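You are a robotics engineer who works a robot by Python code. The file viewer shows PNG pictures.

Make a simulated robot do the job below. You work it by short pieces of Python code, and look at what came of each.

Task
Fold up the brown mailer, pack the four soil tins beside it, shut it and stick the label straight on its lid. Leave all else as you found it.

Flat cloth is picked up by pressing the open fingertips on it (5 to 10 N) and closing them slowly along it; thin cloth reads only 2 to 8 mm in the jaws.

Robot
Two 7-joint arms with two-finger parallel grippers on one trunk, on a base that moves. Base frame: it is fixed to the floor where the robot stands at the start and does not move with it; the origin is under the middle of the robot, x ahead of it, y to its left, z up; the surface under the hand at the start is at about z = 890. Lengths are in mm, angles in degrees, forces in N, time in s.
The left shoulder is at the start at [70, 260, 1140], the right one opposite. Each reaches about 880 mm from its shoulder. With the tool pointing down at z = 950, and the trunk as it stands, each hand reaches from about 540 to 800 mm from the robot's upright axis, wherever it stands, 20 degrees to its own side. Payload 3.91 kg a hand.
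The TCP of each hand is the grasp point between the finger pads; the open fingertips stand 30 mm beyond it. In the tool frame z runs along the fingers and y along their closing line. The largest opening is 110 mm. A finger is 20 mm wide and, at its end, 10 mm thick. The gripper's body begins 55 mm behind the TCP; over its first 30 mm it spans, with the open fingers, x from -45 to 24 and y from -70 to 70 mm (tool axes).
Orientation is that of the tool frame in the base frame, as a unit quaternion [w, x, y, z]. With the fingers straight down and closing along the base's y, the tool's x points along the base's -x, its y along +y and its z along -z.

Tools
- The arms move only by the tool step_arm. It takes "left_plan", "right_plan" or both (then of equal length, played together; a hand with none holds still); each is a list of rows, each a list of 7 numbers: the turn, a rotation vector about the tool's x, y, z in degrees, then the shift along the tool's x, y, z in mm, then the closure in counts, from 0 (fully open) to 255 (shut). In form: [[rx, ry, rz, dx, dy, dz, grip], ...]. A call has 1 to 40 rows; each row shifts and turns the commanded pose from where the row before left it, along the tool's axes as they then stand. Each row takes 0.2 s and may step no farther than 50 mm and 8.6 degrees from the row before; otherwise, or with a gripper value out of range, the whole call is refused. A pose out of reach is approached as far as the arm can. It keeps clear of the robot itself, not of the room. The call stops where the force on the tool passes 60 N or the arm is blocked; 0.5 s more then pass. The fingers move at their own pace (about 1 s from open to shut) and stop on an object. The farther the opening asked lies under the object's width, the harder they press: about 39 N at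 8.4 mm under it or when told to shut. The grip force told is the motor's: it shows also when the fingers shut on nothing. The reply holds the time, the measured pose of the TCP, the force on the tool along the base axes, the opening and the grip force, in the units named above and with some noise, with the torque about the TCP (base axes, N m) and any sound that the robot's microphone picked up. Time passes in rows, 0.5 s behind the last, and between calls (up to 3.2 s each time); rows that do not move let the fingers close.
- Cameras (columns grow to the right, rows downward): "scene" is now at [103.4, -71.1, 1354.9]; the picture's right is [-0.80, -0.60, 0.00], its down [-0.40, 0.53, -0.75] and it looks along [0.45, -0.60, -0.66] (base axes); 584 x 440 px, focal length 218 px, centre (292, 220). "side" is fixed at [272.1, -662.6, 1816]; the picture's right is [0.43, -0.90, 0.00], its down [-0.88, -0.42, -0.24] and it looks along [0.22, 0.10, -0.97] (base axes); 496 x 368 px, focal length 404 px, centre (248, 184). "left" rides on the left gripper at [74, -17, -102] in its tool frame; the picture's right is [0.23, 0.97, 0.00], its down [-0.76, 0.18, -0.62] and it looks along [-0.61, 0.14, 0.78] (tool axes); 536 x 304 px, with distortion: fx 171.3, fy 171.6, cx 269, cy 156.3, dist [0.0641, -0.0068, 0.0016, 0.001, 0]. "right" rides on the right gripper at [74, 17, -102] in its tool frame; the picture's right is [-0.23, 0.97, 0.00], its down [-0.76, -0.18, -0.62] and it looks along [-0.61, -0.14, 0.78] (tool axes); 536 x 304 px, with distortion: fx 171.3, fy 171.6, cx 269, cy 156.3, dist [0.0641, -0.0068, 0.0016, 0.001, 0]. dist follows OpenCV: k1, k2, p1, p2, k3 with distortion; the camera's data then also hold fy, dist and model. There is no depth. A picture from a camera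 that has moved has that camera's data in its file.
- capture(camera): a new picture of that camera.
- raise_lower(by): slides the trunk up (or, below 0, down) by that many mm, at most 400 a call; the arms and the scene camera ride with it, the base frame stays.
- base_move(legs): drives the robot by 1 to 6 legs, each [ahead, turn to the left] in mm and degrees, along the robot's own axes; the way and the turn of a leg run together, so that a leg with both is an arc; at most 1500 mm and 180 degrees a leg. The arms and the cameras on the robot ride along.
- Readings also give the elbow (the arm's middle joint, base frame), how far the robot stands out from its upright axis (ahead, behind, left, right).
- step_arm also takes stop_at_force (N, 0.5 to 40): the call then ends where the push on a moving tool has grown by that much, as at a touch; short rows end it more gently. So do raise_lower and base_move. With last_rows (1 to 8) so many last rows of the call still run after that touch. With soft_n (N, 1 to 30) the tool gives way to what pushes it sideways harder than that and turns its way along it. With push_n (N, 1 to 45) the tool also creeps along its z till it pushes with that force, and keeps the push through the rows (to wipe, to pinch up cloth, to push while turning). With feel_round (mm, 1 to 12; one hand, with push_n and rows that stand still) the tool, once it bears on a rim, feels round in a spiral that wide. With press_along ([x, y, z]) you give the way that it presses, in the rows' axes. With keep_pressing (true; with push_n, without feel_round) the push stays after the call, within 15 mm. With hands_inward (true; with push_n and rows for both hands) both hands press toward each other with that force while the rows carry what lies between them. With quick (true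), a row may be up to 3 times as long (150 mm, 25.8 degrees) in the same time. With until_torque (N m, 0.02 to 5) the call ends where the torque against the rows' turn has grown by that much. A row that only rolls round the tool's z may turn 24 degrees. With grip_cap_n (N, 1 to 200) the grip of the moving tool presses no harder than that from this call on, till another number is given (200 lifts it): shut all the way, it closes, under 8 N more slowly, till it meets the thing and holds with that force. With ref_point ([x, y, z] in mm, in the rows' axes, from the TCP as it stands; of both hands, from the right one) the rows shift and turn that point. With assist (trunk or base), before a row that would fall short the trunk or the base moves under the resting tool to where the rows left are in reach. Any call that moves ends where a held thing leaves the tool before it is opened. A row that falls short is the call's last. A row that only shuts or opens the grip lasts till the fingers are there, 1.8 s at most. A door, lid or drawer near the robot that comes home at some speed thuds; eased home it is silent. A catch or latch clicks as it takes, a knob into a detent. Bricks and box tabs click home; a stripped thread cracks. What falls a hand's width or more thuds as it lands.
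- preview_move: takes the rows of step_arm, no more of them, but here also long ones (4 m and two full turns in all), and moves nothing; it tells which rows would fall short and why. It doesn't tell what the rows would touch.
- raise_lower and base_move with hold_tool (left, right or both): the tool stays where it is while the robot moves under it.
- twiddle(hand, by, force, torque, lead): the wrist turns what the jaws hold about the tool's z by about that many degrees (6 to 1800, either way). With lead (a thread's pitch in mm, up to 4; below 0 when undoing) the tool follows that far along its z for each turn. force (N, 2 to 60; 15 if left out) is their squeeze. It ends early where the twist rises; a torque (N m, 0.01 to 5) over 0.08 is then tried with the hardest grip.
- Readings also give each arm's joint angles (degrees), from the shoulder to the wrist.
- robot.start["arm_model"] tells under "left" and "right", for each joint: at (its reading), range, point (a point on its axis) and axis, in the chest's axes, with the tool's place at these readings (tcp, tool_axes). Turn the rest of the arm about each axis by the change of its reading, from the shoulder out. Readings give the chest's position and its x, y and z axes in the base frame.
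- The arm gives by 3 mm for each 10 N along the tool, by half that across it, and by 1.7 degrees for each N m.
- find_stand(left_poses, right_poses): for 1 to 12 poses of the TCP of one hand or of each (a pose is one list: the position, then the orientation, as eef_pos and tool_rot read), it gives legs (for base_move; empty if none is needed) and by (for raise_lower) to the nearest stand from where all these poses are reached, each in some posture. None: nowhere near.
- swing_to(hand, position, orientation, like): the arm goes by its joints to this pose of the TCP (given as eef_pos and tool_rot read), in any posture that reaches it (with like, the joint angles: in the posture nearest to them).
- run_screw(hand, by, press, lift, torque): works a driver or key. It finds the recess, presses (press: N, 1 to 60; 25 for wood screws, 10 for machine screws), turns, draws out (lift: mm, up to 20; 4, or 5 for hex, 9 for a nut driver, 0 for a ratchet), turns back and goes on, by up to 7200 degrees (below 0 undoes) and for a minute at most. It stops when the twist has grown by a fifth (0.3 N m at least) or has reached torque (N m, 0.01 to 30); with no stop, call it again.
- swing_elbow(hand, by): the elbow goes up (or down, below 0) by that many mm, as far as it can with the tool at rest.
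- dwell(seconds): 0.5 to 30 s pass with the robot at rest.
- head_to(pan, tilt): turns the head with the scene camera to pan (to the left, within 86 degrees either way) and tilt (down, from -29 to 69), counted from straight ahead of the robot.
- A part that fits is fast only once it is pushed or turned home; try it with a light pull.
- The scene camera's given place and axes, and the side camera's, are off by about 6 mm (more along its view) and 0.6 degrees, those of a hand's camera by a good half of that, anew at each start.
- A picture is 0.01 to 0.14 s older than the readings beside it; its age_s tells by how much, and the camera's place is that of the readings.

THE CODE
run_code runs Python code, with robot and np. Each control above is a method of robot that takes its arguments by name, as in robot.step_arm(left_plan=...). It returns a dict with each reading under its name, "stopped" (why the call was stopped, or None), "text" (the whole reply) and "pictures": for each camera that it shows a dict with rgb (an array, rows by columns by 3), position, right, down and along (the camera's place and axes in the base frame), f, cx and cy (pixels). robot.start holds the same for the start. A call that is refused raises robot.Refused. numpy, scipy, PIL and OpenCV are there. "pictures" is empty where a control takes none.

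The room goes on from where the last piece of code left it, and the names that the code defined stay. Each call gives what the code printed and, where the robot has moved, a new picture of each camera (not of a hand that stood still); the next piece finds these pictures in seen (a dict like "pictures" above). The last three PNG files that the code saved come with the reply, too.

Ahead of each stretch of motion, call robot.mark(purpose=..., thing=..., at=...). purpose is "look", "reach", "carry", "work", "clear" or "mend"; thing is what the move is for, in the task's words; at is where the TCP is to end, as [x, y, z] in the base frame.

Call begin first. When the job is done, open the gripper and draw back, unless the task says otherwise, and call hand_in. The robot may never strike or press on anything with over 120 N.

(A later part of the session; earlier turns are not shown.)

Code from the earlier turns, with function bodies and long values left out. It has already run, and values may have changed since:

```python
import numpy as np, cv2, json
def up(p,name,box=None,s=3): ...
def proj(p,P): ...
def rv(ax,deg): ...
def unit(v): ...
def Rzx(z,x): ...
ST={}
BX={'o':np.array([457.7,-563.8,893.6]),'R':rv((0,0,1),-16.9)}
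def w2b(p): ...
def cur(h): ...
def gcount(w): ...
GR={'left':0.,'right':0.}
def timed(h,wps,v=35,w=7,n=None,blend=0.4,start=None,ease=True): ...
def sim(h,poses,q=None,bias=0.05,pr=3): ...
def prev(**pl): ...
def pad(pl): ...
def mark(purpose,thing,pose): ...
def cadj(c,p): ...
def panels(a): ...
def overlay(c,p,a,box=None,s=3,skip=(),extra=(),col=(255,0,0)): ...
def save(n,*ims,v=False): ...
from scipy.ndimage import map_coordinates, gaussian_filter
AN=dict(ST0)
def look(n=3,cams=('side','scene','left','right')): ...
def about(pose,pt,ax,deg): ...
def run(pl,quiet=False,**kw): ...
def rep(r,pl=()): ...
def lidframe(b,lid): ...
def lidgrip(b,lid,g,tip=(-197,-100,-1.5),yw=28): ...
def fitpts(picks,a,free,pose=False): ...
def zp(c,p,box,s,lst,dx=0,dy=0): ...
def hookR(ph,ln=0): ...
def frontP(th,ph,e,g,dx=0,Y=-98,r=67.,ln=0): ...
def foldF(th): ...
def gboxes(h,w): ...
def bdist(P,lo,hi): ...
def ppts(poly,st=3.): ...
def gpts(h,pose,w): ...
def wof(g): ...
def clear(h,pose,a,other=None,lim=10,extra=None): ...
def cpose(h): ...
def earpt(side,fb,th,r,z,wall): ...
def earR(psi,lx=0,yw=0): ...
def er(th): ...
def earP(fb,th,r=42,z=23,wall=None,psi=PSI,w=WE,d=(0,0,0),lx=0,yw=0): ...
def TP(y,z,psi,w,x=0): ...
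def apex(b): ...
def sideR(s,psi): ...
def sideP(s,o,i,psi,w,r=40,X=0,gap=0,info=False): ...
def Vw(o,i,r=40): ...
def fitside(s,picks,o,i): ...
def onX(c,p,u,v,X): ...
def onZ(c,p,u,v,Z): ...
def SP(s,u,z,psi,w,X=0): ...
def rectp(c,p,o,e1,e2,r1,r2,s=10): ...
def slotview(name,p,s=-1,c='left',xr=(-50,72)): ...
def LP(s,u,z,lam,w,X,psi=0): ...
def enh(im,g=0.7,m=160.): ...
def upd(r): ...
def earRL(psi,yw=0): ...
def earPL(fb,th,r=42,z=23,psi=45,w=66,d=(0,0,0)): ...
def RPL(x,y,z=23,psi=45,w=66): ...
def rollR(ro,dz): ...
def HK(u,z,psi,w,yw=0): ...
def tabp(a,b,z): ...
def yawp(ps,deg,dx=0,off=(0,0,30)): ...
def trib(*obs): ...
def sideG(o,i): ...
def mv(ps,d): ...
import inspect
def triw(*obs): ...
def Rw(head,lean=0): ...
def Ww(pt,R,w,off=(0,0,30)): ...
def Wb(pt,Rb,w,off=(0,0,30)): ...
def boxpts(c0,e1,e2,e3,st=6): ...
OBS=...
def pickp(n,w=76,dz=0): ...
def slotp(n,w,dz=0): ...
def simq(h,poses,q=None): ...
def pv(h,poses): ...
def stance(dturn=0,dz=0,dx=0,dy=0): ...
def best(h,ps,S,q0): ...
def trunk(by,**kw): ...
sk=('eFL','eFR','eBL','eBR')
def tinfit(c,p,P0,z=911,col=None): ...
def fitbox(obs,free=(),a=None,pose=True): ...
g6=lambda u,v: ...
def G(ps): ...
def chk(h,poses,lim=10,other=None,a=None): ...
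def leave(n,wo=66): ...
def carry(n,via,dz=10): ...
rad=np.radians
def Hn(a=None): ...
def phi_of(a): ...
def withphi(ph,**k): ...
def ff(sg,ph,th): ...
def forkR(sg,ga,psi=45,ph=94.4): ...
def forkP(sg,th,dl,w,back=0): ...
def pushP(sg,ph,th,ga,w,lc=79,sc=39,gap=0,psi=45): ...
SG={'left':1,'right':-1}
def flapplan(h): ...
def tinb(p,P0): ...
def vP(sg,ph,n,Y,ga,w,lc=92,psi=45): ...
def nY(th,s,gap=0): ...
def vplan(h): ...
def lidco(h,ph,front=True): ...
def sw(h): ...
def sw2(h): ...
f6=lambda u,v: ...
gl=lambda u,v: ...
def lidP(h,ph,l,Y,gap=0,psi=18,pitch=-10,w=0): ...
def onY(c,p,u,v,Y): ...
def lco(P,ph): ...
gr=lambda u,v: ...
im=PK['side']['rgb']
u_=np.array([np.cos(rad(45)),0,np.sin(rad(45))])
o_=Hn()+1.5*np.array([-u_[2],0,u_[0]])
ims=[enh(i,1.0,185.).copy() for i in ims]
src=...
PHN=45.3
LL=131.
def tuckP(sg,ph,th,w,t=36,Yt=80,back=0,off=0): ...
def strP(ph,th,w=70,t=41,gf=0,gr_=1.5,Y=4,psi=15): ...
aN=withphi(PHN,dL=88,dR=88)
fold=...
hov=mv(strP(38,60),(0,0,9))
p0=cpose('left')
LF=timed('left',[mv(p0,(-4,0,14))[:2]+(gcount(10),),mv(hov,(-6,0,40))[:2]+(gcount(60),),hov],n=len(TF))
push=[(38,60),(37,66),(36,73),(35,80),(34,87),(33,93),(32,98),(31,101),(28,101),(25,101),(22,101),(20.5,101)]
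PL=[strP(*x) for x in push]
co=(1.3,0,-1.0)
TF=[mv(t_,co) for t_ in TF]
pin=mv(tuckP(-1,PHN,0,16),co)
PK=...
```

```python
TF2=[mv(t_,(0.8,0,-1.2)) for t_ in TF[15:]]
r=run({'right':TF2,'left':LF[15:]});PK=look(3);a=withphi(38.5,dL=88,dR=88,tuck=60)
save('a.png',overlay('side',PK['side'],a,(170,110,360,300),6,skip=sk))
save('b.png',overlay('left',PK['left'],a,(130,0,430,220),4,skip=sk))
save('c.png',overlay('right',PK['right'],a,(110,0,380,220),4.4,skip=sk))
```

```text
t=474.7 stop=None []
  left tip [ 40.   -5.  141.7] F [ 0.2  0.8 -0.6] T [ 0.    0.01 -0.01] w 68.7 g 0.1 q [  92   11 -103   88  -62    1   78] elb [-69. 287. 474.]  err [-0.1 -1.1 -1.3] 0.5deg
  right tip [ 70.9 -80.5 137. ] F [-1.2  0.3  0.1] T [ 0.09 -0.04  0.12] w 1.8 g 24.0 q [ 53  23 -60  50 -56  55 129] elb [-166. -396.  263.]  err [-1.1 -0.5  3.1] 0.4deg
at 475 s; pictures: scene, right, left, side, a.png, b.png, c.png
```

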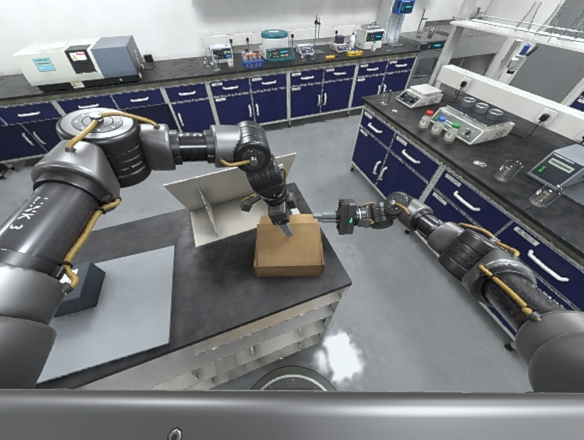

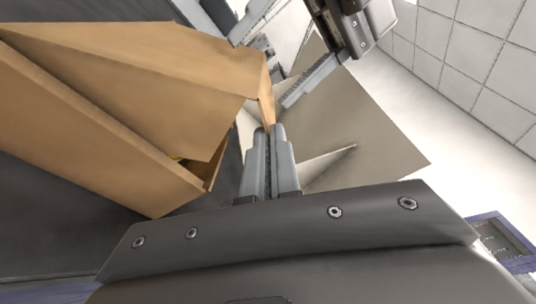

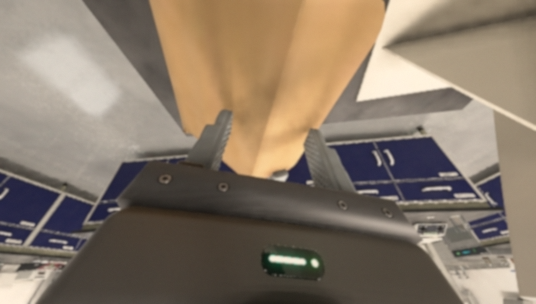

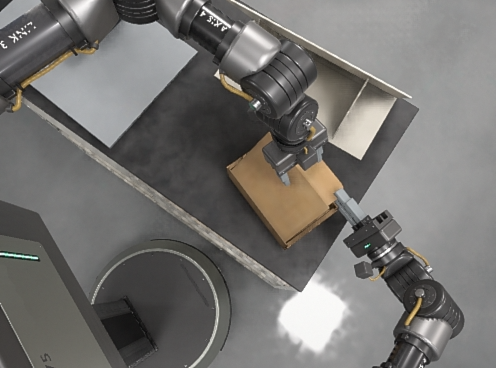

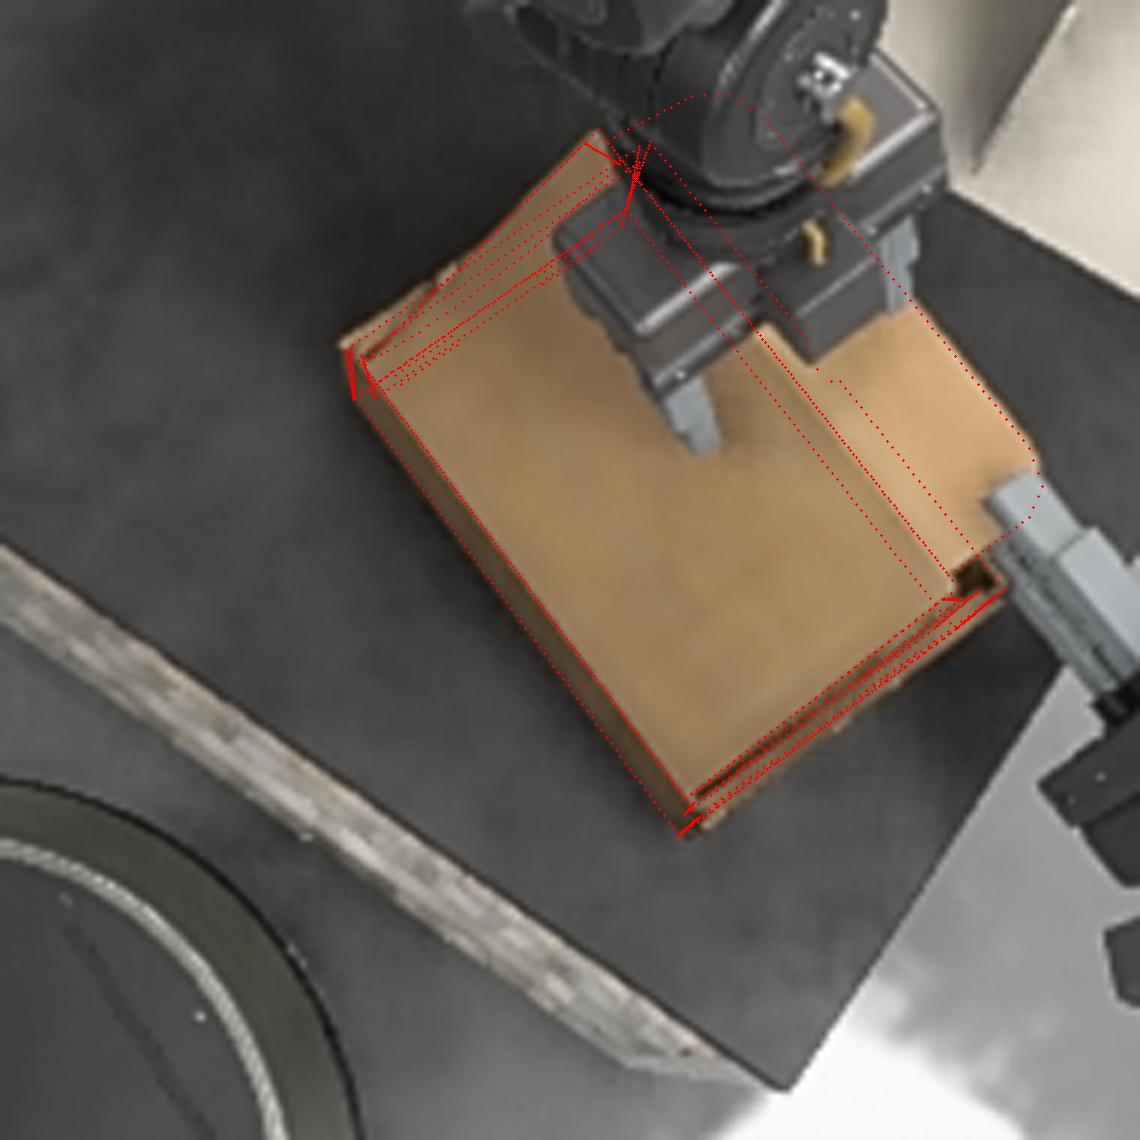

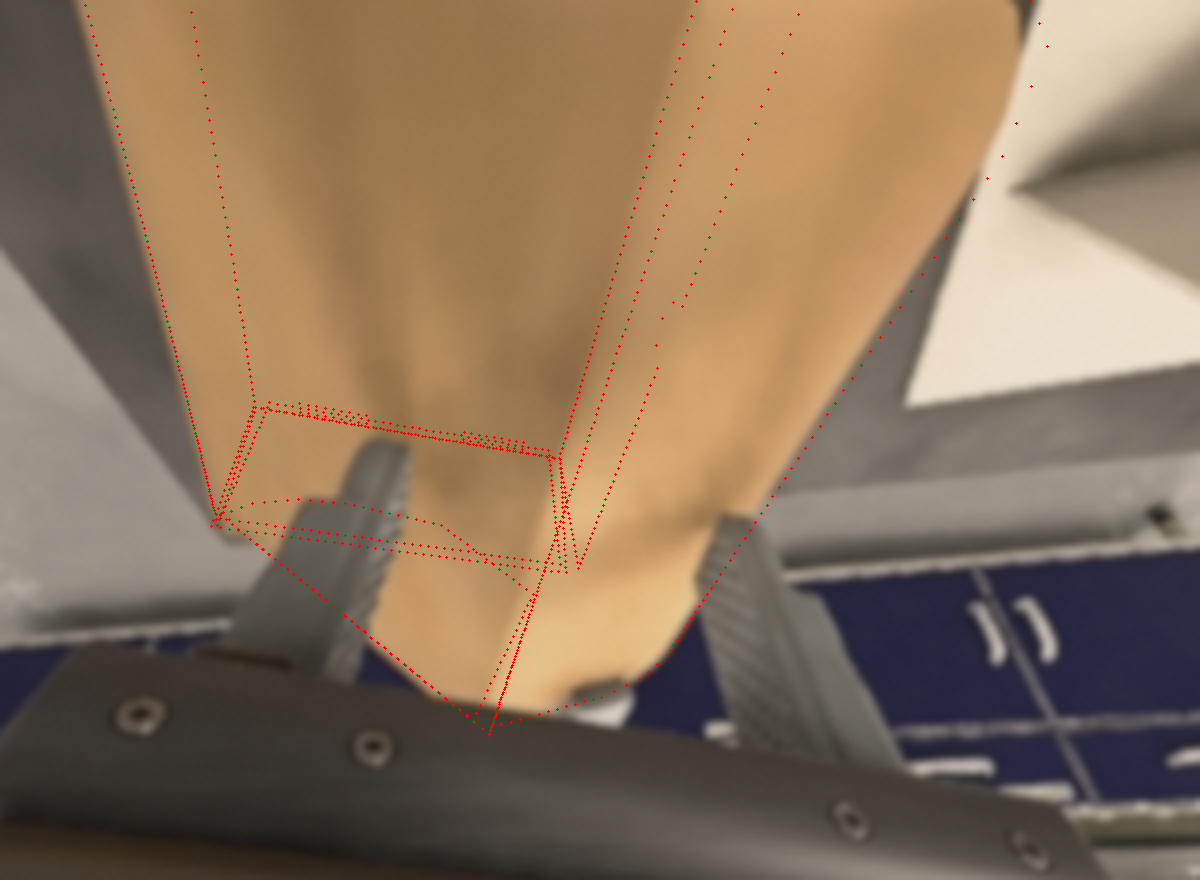

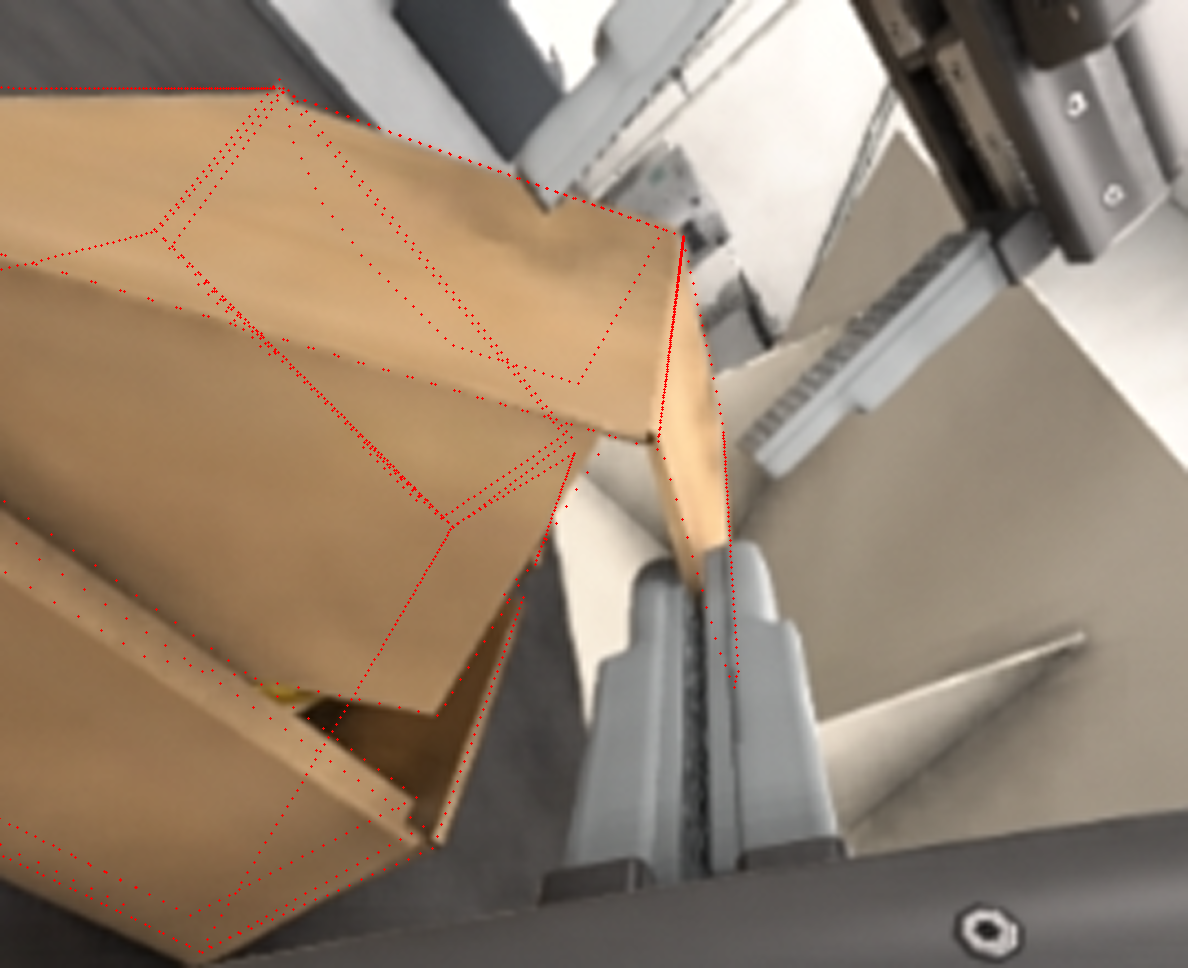

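```python
def backP(gap,Z=56,Y=-2):
    R=rv((0,1,0),-10)@forkR(-1,0,30,90);yf=np.sign(R[0,1]);b=rad(AN['b'])
    return Wb((-67.7-Z*np.cos(b)/np.sin(b)-1.5-gap,Y,Z),R,0,(0,yf*10,26))
aH=withphi(38.5,dL=88,dR=88,tuck=60)
l1=strP(38.5,60,gf=0.5,gr_=1.5)
p0=cpose('right');op=(p0[0],p0[1],gcount(22))
R1=[p0,p0,p0,op];L1=timed('left',[l1],n=3,ease=False)+[l1]
RA=timed('right',[mv(op,(0,-36,2)),Wb((25,-150,150),rv((0,1,0),10)@rv((0,0,1),-12)@forkR(-1,0,62,90),12),mv(backP(12),(-10,-60,62)),backP(6)],v=27,w=7.5,start=op)
print(len(RA))
for i,ps in enumerate(RA):print(i,w2b(ps[0]+30*ps[1][:,2]).round(),clear('right',ps,aH,l1,14,OBS))
print(clear('right',backP(0),withphi(22,dL=88,dR=88,tuck=100),strP(22,100),25,OBS))
sim('right',RA,pr=5);prev(**pad({'left':L1,'right':R1+RA}))
```

```text
25
0 [ 72. -88. 134.] ['tuck/f+ 9', 'dR/f- 13']
1 [  72. -106.  136.] []
2 [  67. -114.  137.] []
3 [  63. -119.  138.] []
4 [  59. -122.  139.] []
5 [  55. -125.  140.] []
6 [  51. -128.  141.] []
7 [  48. -130.  141.] []
8 [  44. -133.  142.] []
9 [  41. -135.  143.] []
10 [  38. -138.  144.] []
11 [  33. -139.  145.] []
12 [  28. -140.  145.] []
13 [  21. -139.  144.] []
14 [  12. -136.  143.] []
15 [   0. -130.  141.] []
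16 [ -17. -119.  137.] []
17 [ -37. -105.  131.] []
18 [-58. -90. 125.] []
19 [-76. -74. 117.] []
20 [-90. -56. 105.] []
21 [-93. -36.  89.] []
22 [-88. -18.  70.] ['b/f- 12', 'lid/f- 12']
23 [-85.  -5.  57.] ['b/f- 8', 'lid/f- 11']
24 [-83.  -0.  51.] ['b/f- 7', 'lid/f- 11', 'hand/body2 13']
['b/f- 1', 'lid/f- 5', 'hand/body 24']
0 [ 53  23 -61  49 -56  56 128] err 0.0 marg 28 elbow [-164. -397.  265.] wr [  55. -351.  197.]
5 [ 59  32 -71  59 -52  54 107] err 0.0 marg 32 elbow [-169. -444.  299.] wr [  48. -379.  240.]
10 [ 62  40 -76  77 -44  40  85] err 0.0 marg 40 elbow [-186. -490.  328.] wr [  18. -384.  283.]
15 [ 65  46 -80 100 -41  16  64] err 0.0 marg 43 elbow [-205. -522.  351.] wr [ -38. -361.  321.]
20 [ 71  32 -89 121 -56 -22  73] err 0.0 marg 23 elbow [-144. -447.  357.] wr [-103. -217.  350.]
24 [ 66  22 -92 111 -53 -28  68] err 0.0 marg 31 elbow [-131. -386.  317.] wr [ -93. -156.  296.]
every row is in reach
at 475 s; pictures: scene, side
```

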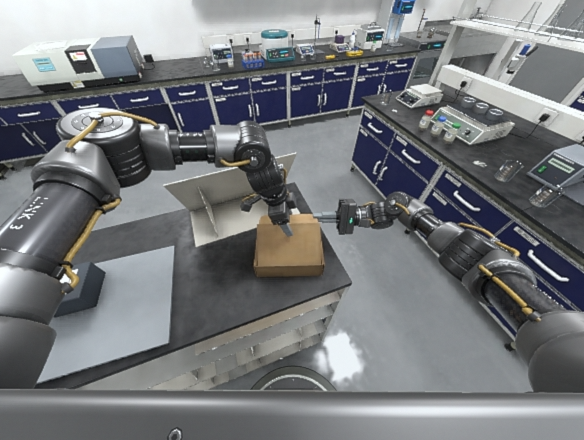

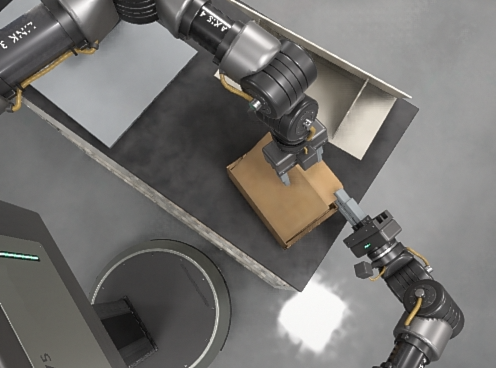

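```python
def backP(gap,Z=56,Y=-6):
    R=rv((0,1,0),-16)@forkR(-1,0,38,90);yf=np.sign(R[0,1]);b=rad(AN['b'])
    return Wb((-67.7-Z*np.cos(b)/np.sin(b)-1.5-gap,Y,Z),R,0,(0,yf*10,27))
RA=timed('right',[mv(op,(0,-36,2)),Wb((20,-150,150),rv((0,1,0),8)@rv((0,0,1),-12)@forkR(-1,0,64,90),12),mv(backP(12),(-10,-60,62)),backP(5)],v=27,w=8,start=op)
print(len(RA));chk('right',RA,22,l1,aH);print(clear('right',backP(0),aH,l1,25,OBS))
t=prev(**pad({'left':L1,'right':R1+RA}))['text']
if 'every row' in t:
    mark('work','tuck flap of the mailer',l1);r=run({'left':L1,'right':R1})
    mark('reach','back wall of the mailer',RA[-1]);r=run({'right':RA});PK=look(3)
    save('a.png',overlay('side',PK['side'],aH,(170,110,360,300),6,skip=sk))
    save('b.png',overlay('left',PK['left'],aH,(130,0,430,220),4,skip=sk))
    save('c.png',overlay('right',PK['right'],aH,(110,0,380,220),4.4,skip=sk))
```

```text
24
0 [ 72. -88. 134.] ['tuck/f+ 9', 'dR/f- 13']
1 [  71. -106.  136.] ['tuck/f+ 16', 'dR/f- 15']
2 [  67. -115.  137.] ['dR/f- 20']
21 [-87. -22.  70.] ['b/f- 10', 'lid/f- 11']
22 [-84. -10.  57.] ['b/f- 7', 'lid/f- 11']
23 [-82.  -4.  51.] ['b/f- 5', 'lid/f- 11']
['b/f- 0', 'lid/f- 6']
every row is in reach
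t=476.0 stop=None []
  left tip [ 39.3  -5.  134.1] F [-0.2 -0.8  3.5] T [ 0.   -0.02  0.01] w 68.7 g 0.6 q [  92   11 -103   88  -61   -1   78] elb [-67. 290. 471.]  err [-0.7 -0.9 -1.2] 0.3deg
  right tip [ 71.1 -80.7 137. ] F [-0.2 -0.5 -0.6] T [-0.02 -0.02  0.02] w 22.0 g 0.2 q [ 52  23 -59  50 -55  54 129] elb [-167. -396.  262.]  err [-1.3 -0.7  3.1] 0.2deg
t=481.3 stop=None []
  left tip [ 39.4  -4.9 133.8] F [1.  0.2 2.4] T [-0.   -0.04  0.03] w 68.8 g 0.7 q [  92   11 -103   89  -61   -1   78] elb [-66. 291. 469.] 
  right tip [-83.5  -4.4  52.5] F [ 0.6 -0.7  0.1] T [-0.    0.01 -0.02] w 0.2 g 24.7 q [ 60  29 -90 114 -40 -30  52] elb [-161. -427.  294.]  err [-1.3 -0.1  1.6] 0.3deg
at 481 s; pictures: scene, right, left, side, a.png, b.png, c.png
```

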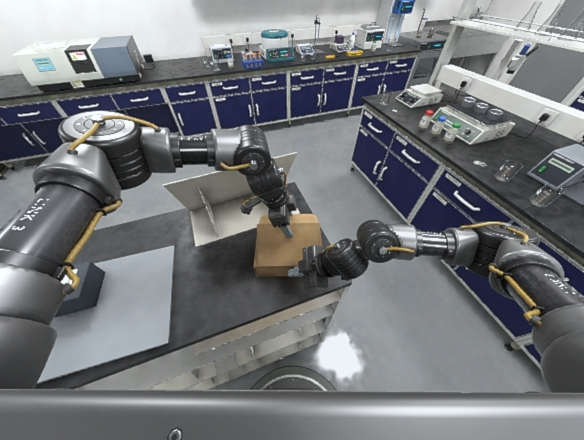

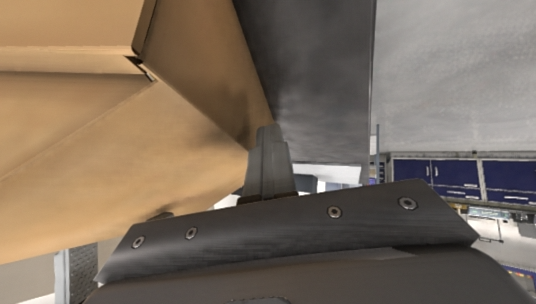

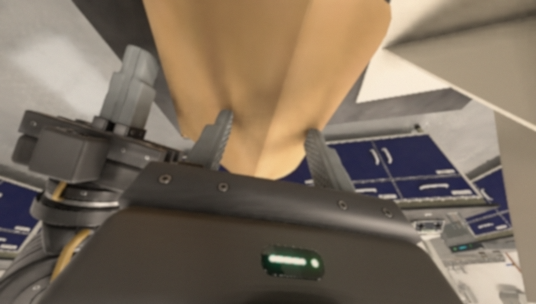

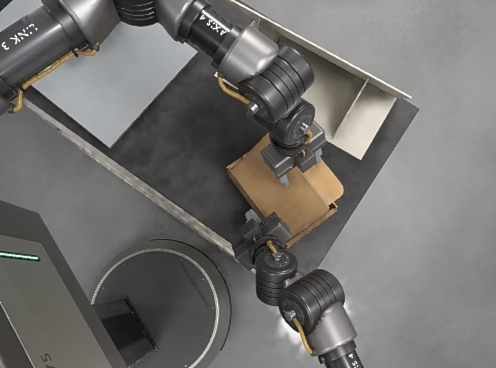

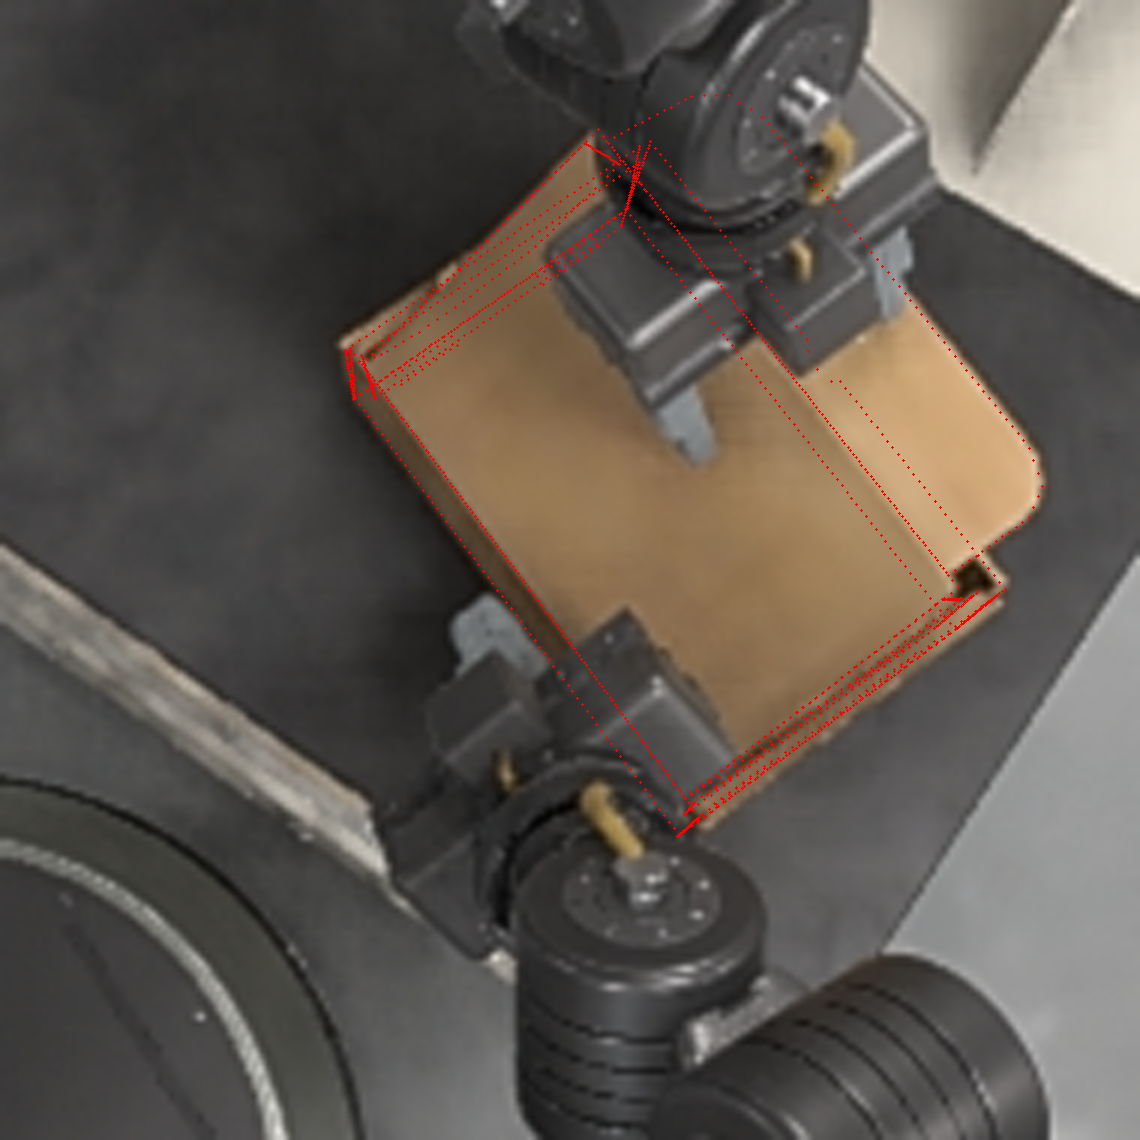

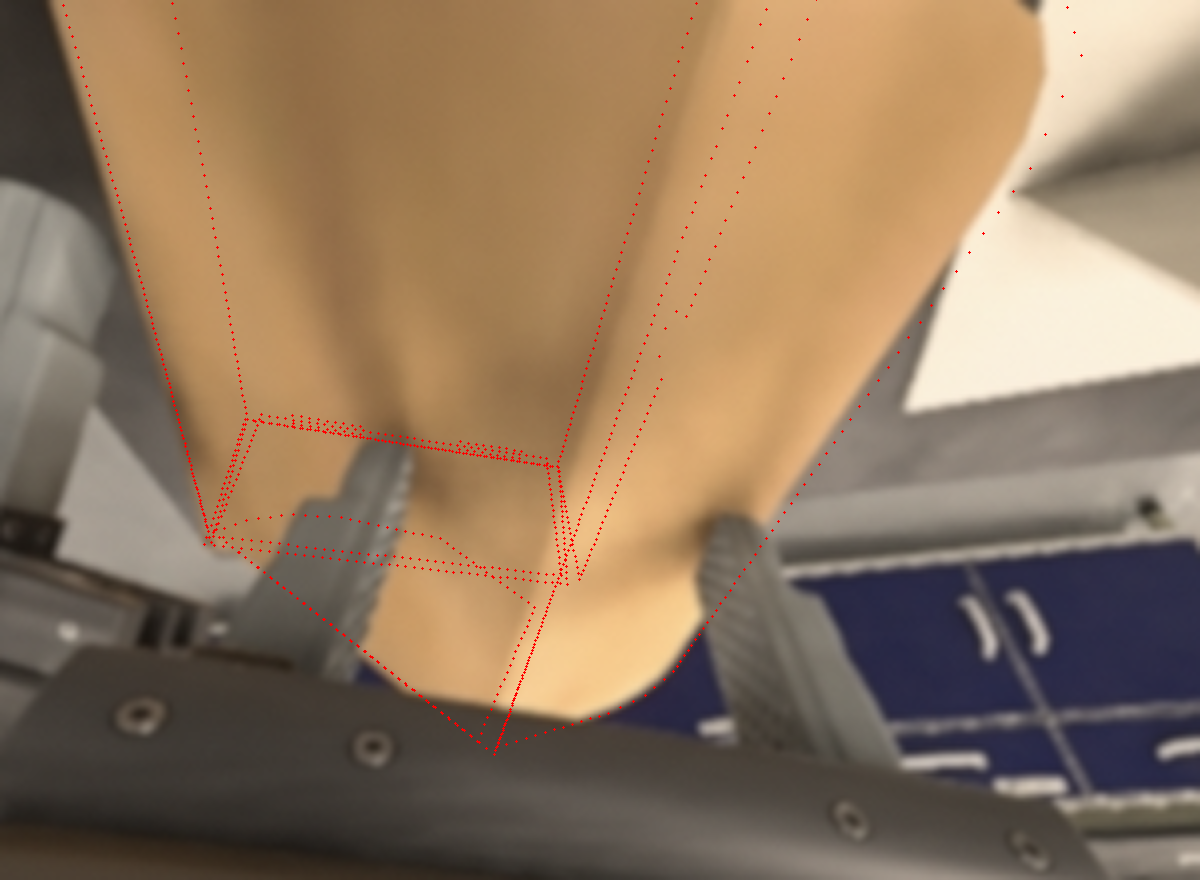

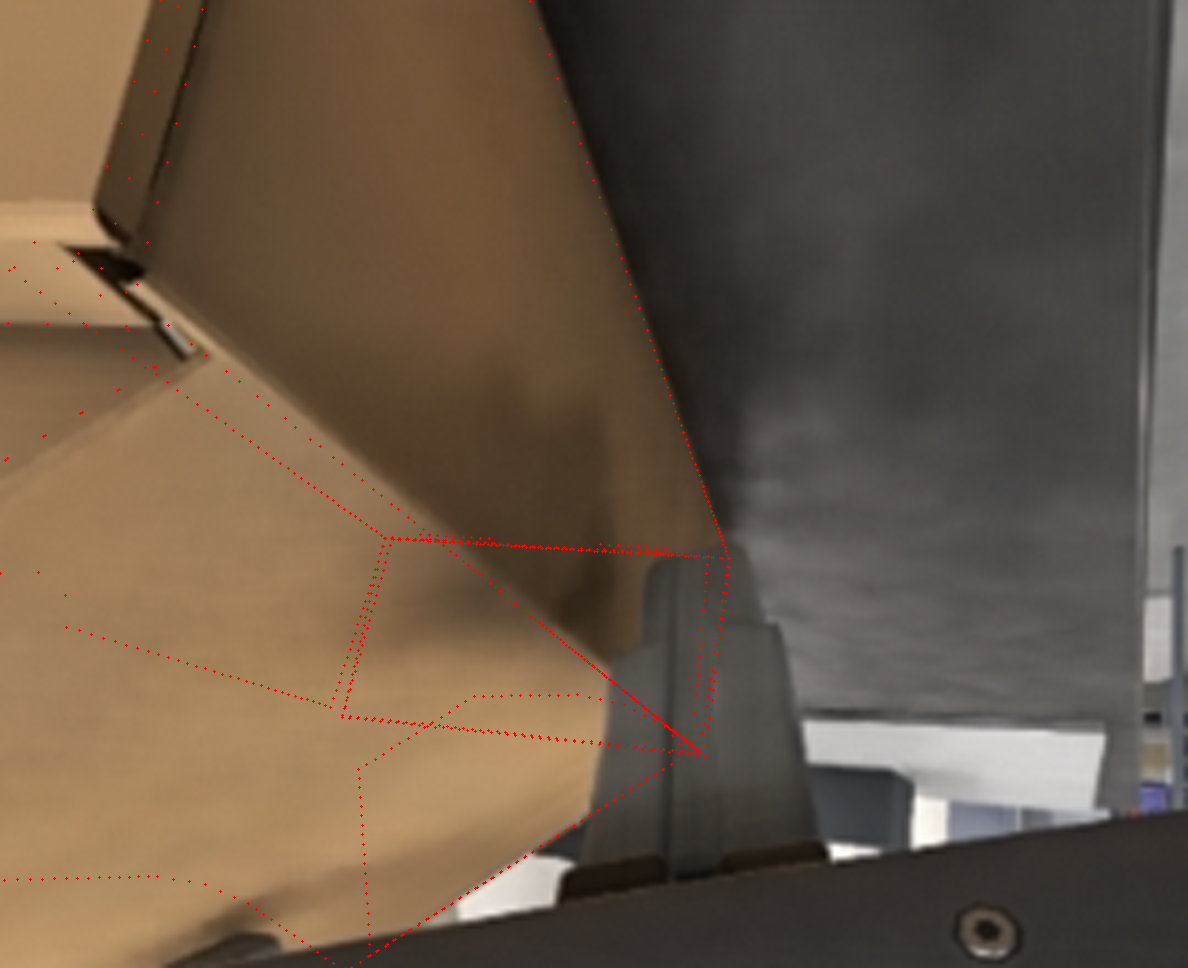

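```python
push=[(38.5,60),(38.3,61),(37.5,65),(36.5,72),(35.5,79),(34.5,86),(33.5,92),(32.5,97),(31.7,100),(31.3,101),(31.3,101),(31.3,101)]
PL=[mv(strP(*x,w=68.8),(0.5,0,0.8)) for x in push];PL=[(a_,b_,GR['left']) for a_,b_,_ in PL]
p0=cpose('right');RP=[mv(p0,(3,0,0)),mv(p0,(5.8,0,0))]
mark('work','tuck flap of the mailer',PL[-1])
r=run({'left':PL,'right':RP});PK=look(3);a=withphi(31.3,dL=88,dR=88,tuck=101)
for h in SG:print(h,(BX['R'].T@np.array(r[h+'_mean force'])).round(2))
save('a.png',overlay('side',PK['side'],a,(210,120,360,270),7.5,skip=sk))
save('b.png',overlay('left',PK['left'],a,(130,0,430,220),4,skip=sk))
up(PK['side'],'c.png',(280,150,350,225),15)
```

```text
t=483.9 stop=None []
  left tip [ 30.   -4.3 106.2] F [1.9 0.5 2.9] T [-0.04 -0.14 -0.04] w 69.3 g 1.5 q [  89    7 -105   74  -63   15   72] elb [-61. 262. 452.]  err [ 2.3 -0.3 -0.1] 0.3deg
  right tip [-79.   -5.3  51.7] F [-1.1  0.1  0.9] T [-0.    0.01  0.01] w 0.2 g 24.4 q [ 60  29 -90 113 -40 -29  52] elb [-163. -424.  295.]  err [-2.6 -1.   0.8] 0.4deg
left [ 3.33 -0.98  3.24]
right [-1.3   0.67  0.1 ]
at 484 s; pictures: scene, right, left, side, a.png, b.png, c.png
```

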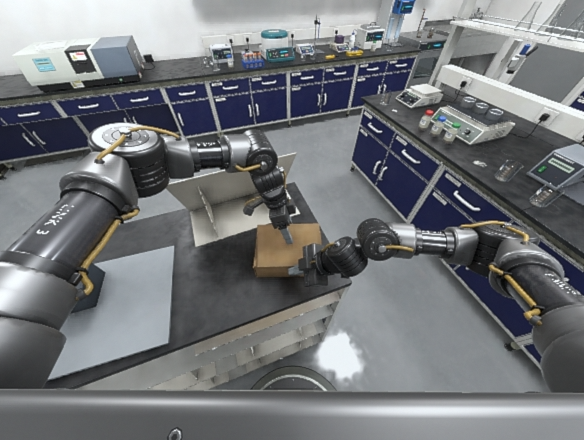

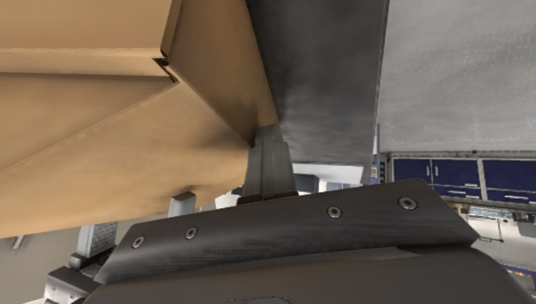

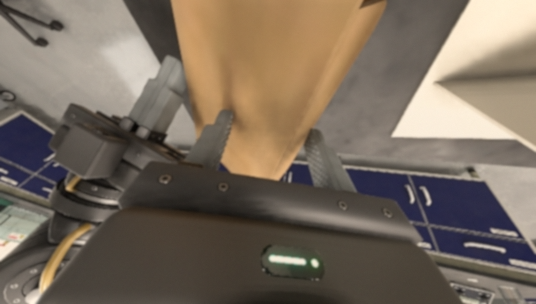

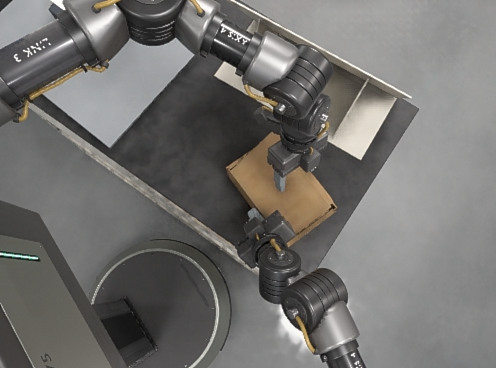

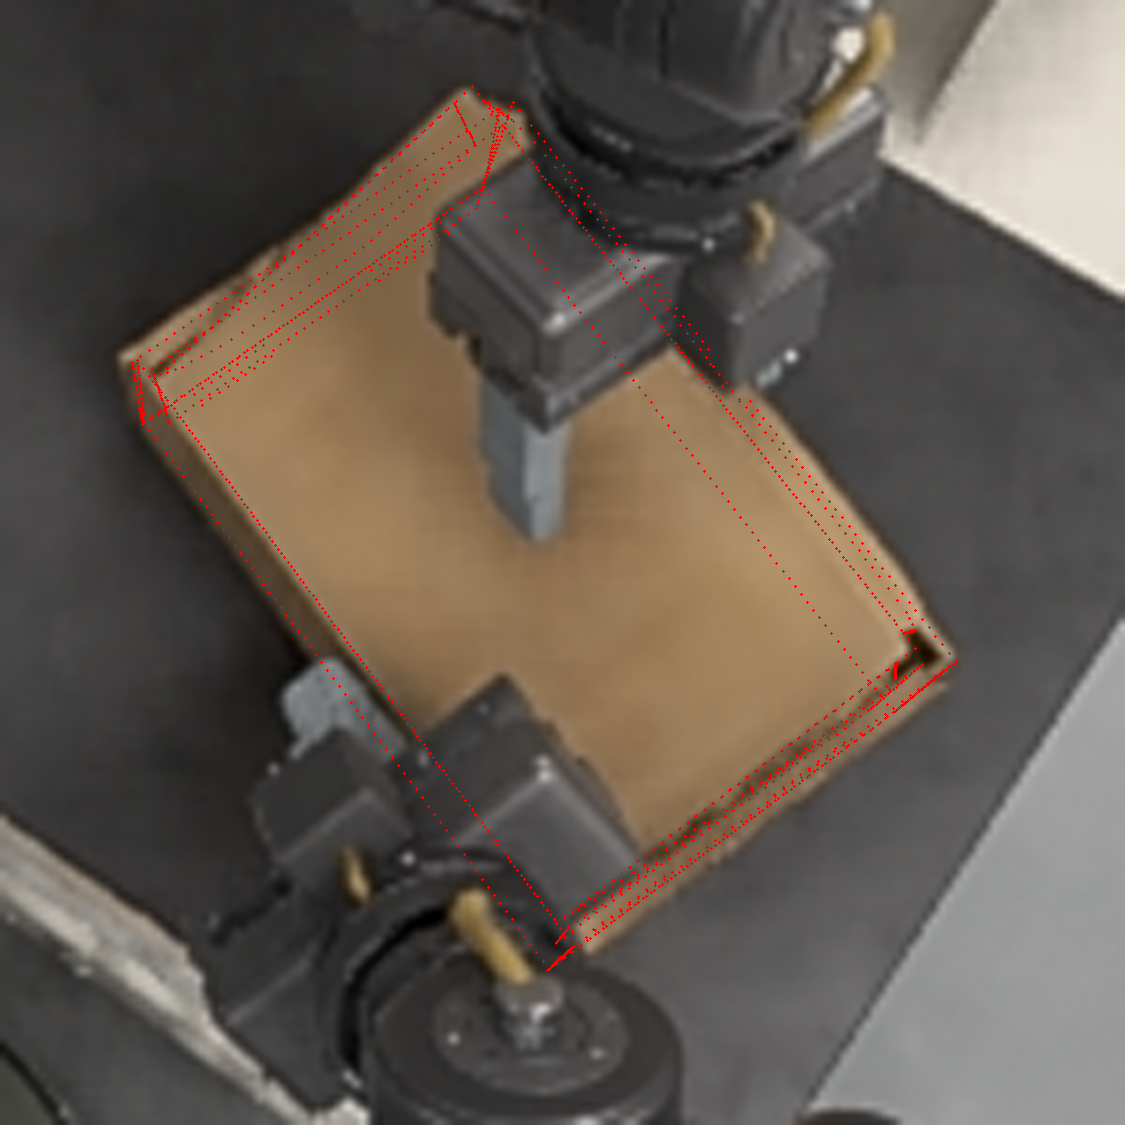

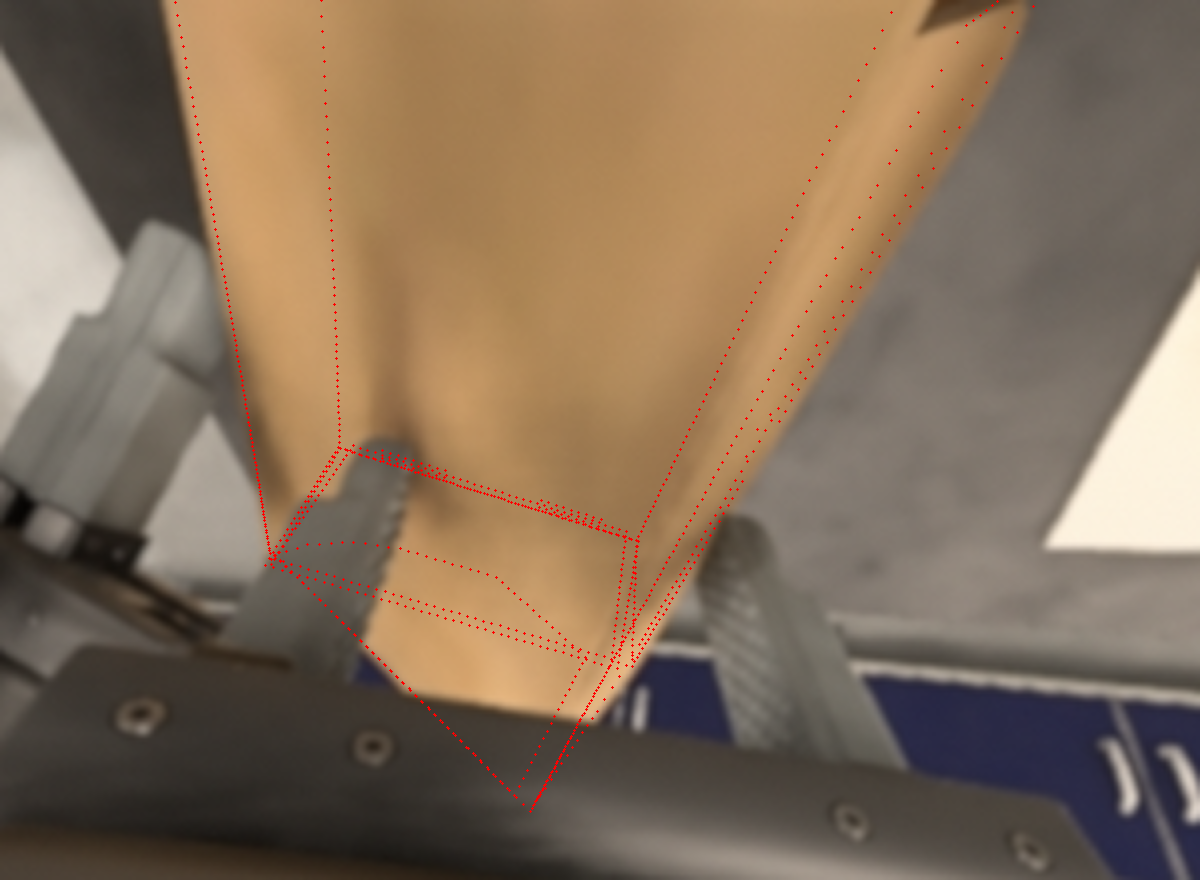

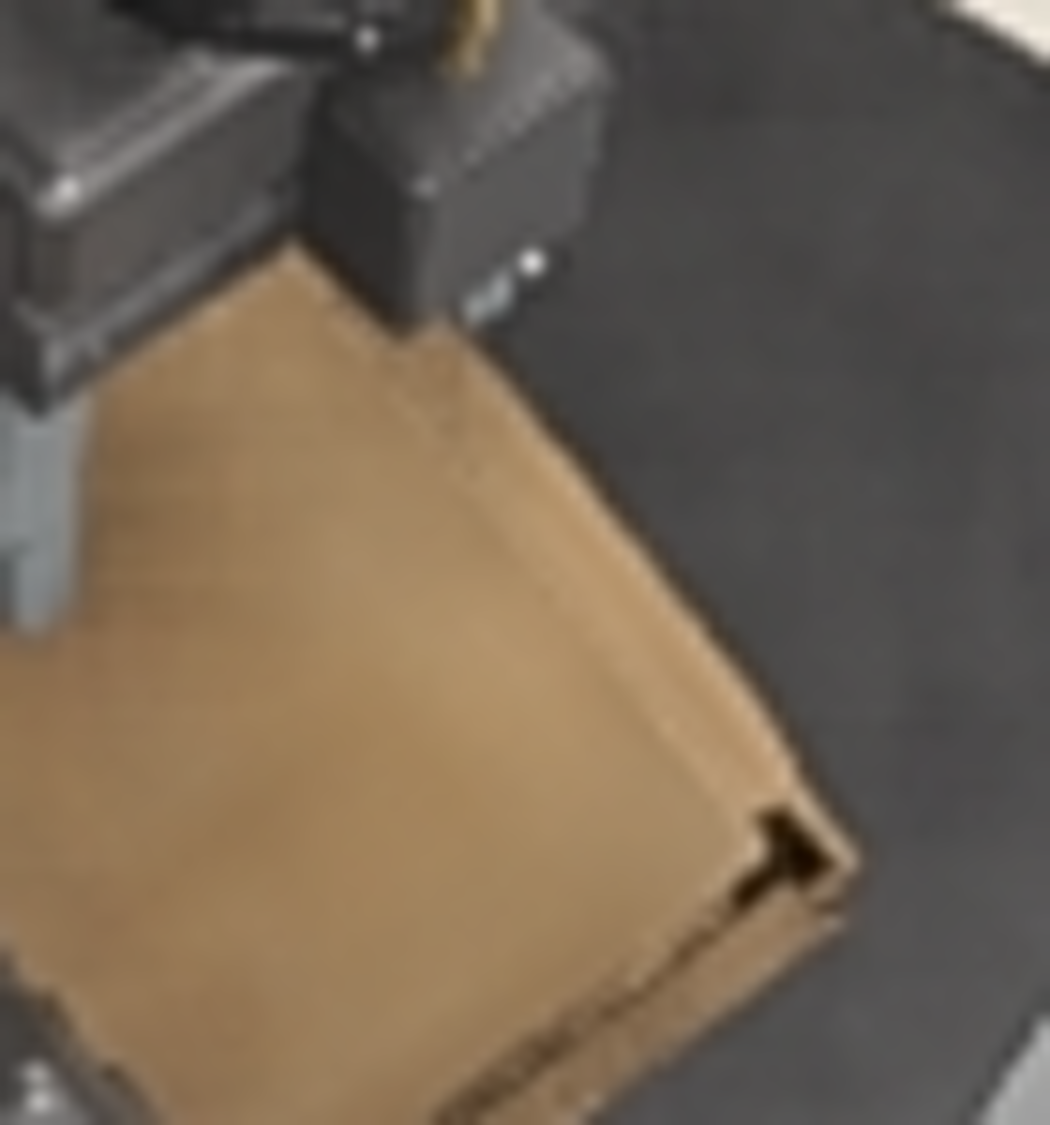

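```python
p=PK['side'];q=cadj('side',p)
def edgeprof(c,p,fn,Ys,rng=(-14,14)):
    "brown->dark edge along X for the line fn(Y)"
    B=gaussian_filter(p['rgb'][...,0].astype(float),0.4);out=[]
    for Y in Ys:
        ds=np.arange(*rng,0.1);P=np.array(fn(Y))+ds[:,None]*np.array([1,0,0.]);uv=proj(cadj(c,p),BX['o']+P@BX['R'].T)
        pr=map_coordinates(B,[uv[:,1]-.5,uv[:,0]-.5],order=1);g=np.gradient(pr);out.append(round(float(P[np.argmin(g),0]),1))
    return out
for Z in(80,85,90):print('tip',Z,edgeprof('side',p,lambda Y:(74,Y,Z),(-30,-45,-60,-70)),edgeprof('left',PK['left'],lambda Y:(74,Y,Z),(60,40,20)))
print('wall',edgeprof('side',p,lambda Y:(75,Y,66),(-98,-102)))
f7=lambda u,v:('side',p,210+u/7.5,120+v/7.5)
for n,u,v,Z in[('BL',118,357,69),('FR',946,688,69),('BR',598,952,69),('fwR',958,660,66)]:print(n,onZ(*f7(u,v),Z))
for ph in(29,31,33):print(ph,onZ(*f7(466,88),69+131*np.sin(rad(ph))+1.5),onZ(*f7(903,655),69+131*np.sin(rad(ph))+1.5),Hn()[0]+131*np.cos(rad(ph)))
pl,Rl=cur('left');yf=np.sign((BX['R'].T@Rl)[0,1]);print('front tip',w2b(pl+Rl@[8,yf*34.6,29.5]),'rear tip',w2b(pl+Rl@[8,-yf*34.6,29.5]))
save('c.png',overlay('right',PK['right'],withphi(31.3,dL=88,dR=88,tuck=95),(0,0,300,260),4,skip=sk))
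```

```text
tip 80 [72.7, 73.5, 73.4, 73.7] [70.6, 70.9, 70.6]
tip 85 [71.5, 71.6, 72.2, 72.1] [69.0, 68.9, 69.3]
tip 90 [70.3, 69.6, 71.0, 70.3] [67.3, 67.5, 66.8]
wall [74.4, 74.5]
BL [-69.9 110.2  69. ]
FR [  65.3 -110.3   69. ]
BR [ -61.3 -111.2   69. ]
fwR [  74.1 -105.9   66. ]
29 [ 45.3  99.5 134. ] [ 43.1 -97.3 134. ] 48.06718099492731
31 [ 44.2  98.4 138. ] [ 42.  -97.4 138. ] 45.78091575164318
33 [ 43.1  97.3 141.8] [ 41.  -97.5 141.8] 43.357843760517014
front tip [64.06165692  3.52879025 99.76025753] rear tip [ -4.47329735   3.62170264 109.33059768]
at 484 s; pictures: c.png
```

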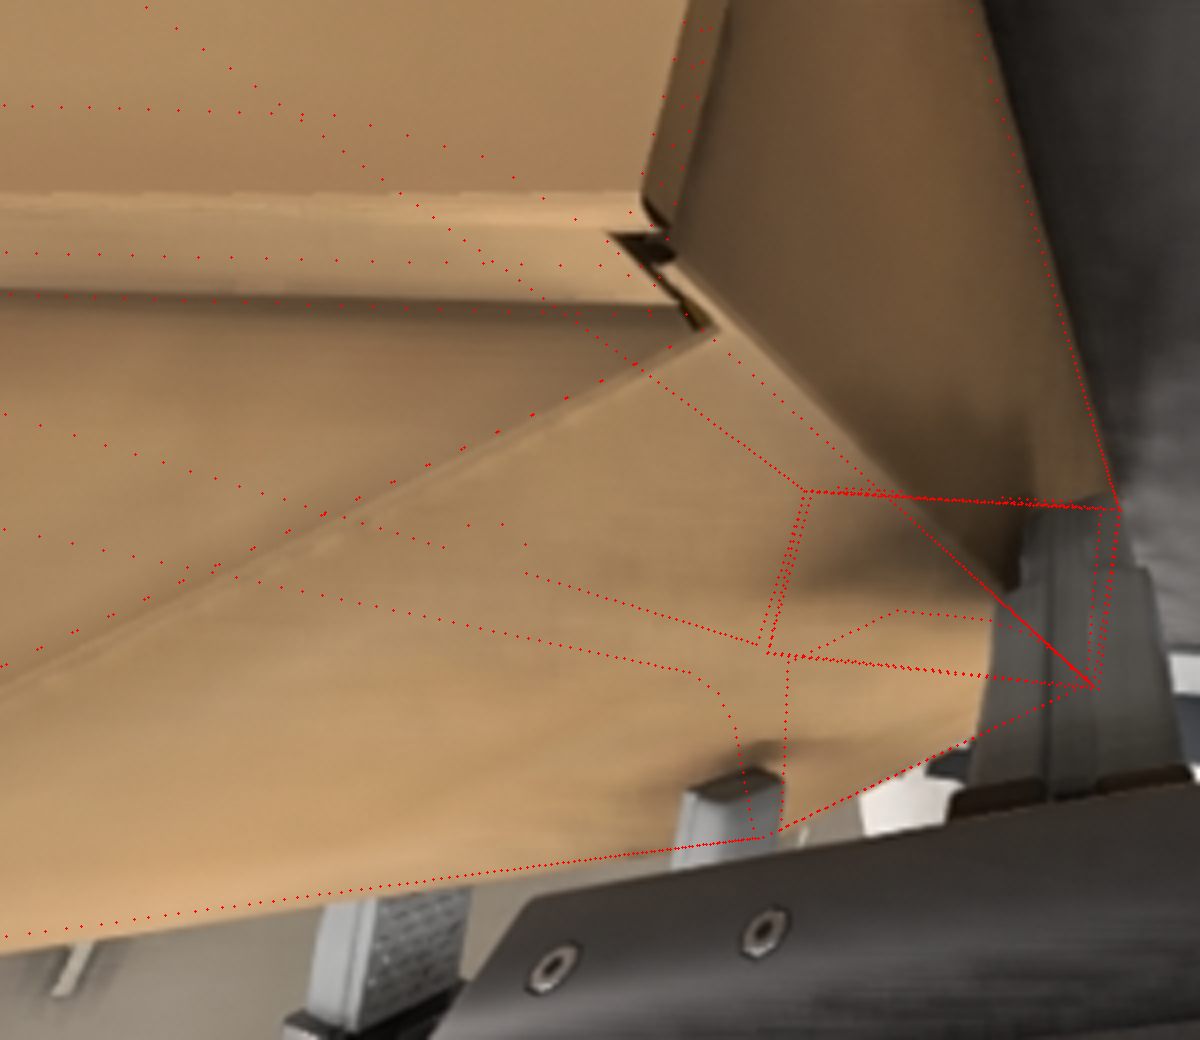

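```python
HH=np.array([-68.5,0,69.]);p0=cpose('left');ft=w2b(pl+Rl@[8,yf*34.6,29.5])
def rotb(ps,pt,deg): return about(ps,pt,(0,1,0),deg)+(ps[2],)
dr=unit((HH-ft)*[1,0,1])
p1=mv(rotb(p0,ft,-1.0),2.3*dr);p2=mv(rotb(p0,ft,-1.6),4.6*dr)
PL=[p1,p2]+[rotb(p2,HH,d) for d in(1,3,5,7,9,10.5)]
mark('work','tuck flap of the mailer',PL[-1])
r=run({'left':PL},stop_at_force=7);PK=look(3);a=withphi(21,dL=88,dR=88,tuck=100)
save('a.png',overlay('side',PK['side'],a,(210,120,360,270),7.5,skip=sk))
save('b.png',overlay('left',PK['left'],None,(130,0,430,220),4,skip=sk))
up(PK['side'],'c.png',(280,150,350,225),15)
```

```text
t=485.9 stop=None []
  left tip [29.5 -4.5 87.4] F [2.2 0.3 2.2] T [ 0.03 -0.08 -0.01] w 69.4 g 1.8 q [  87    2 -109   58  -66   29   64] elb [-65. 226. 435.]  err [ 1.7 -0.5  0.4] 0.5deg
  right tip [-79.1  -5.2  51.7] F [-1.3 -0.   0. ] T [-0.01  0.02  0.01] w 0.2 g 24.8 q [ 60  29 -90 113 -40 -29  52] elb [-163. -424.  295.]
at 486 s; pictures: scene, left, side, a.png, b.png, c.png
```

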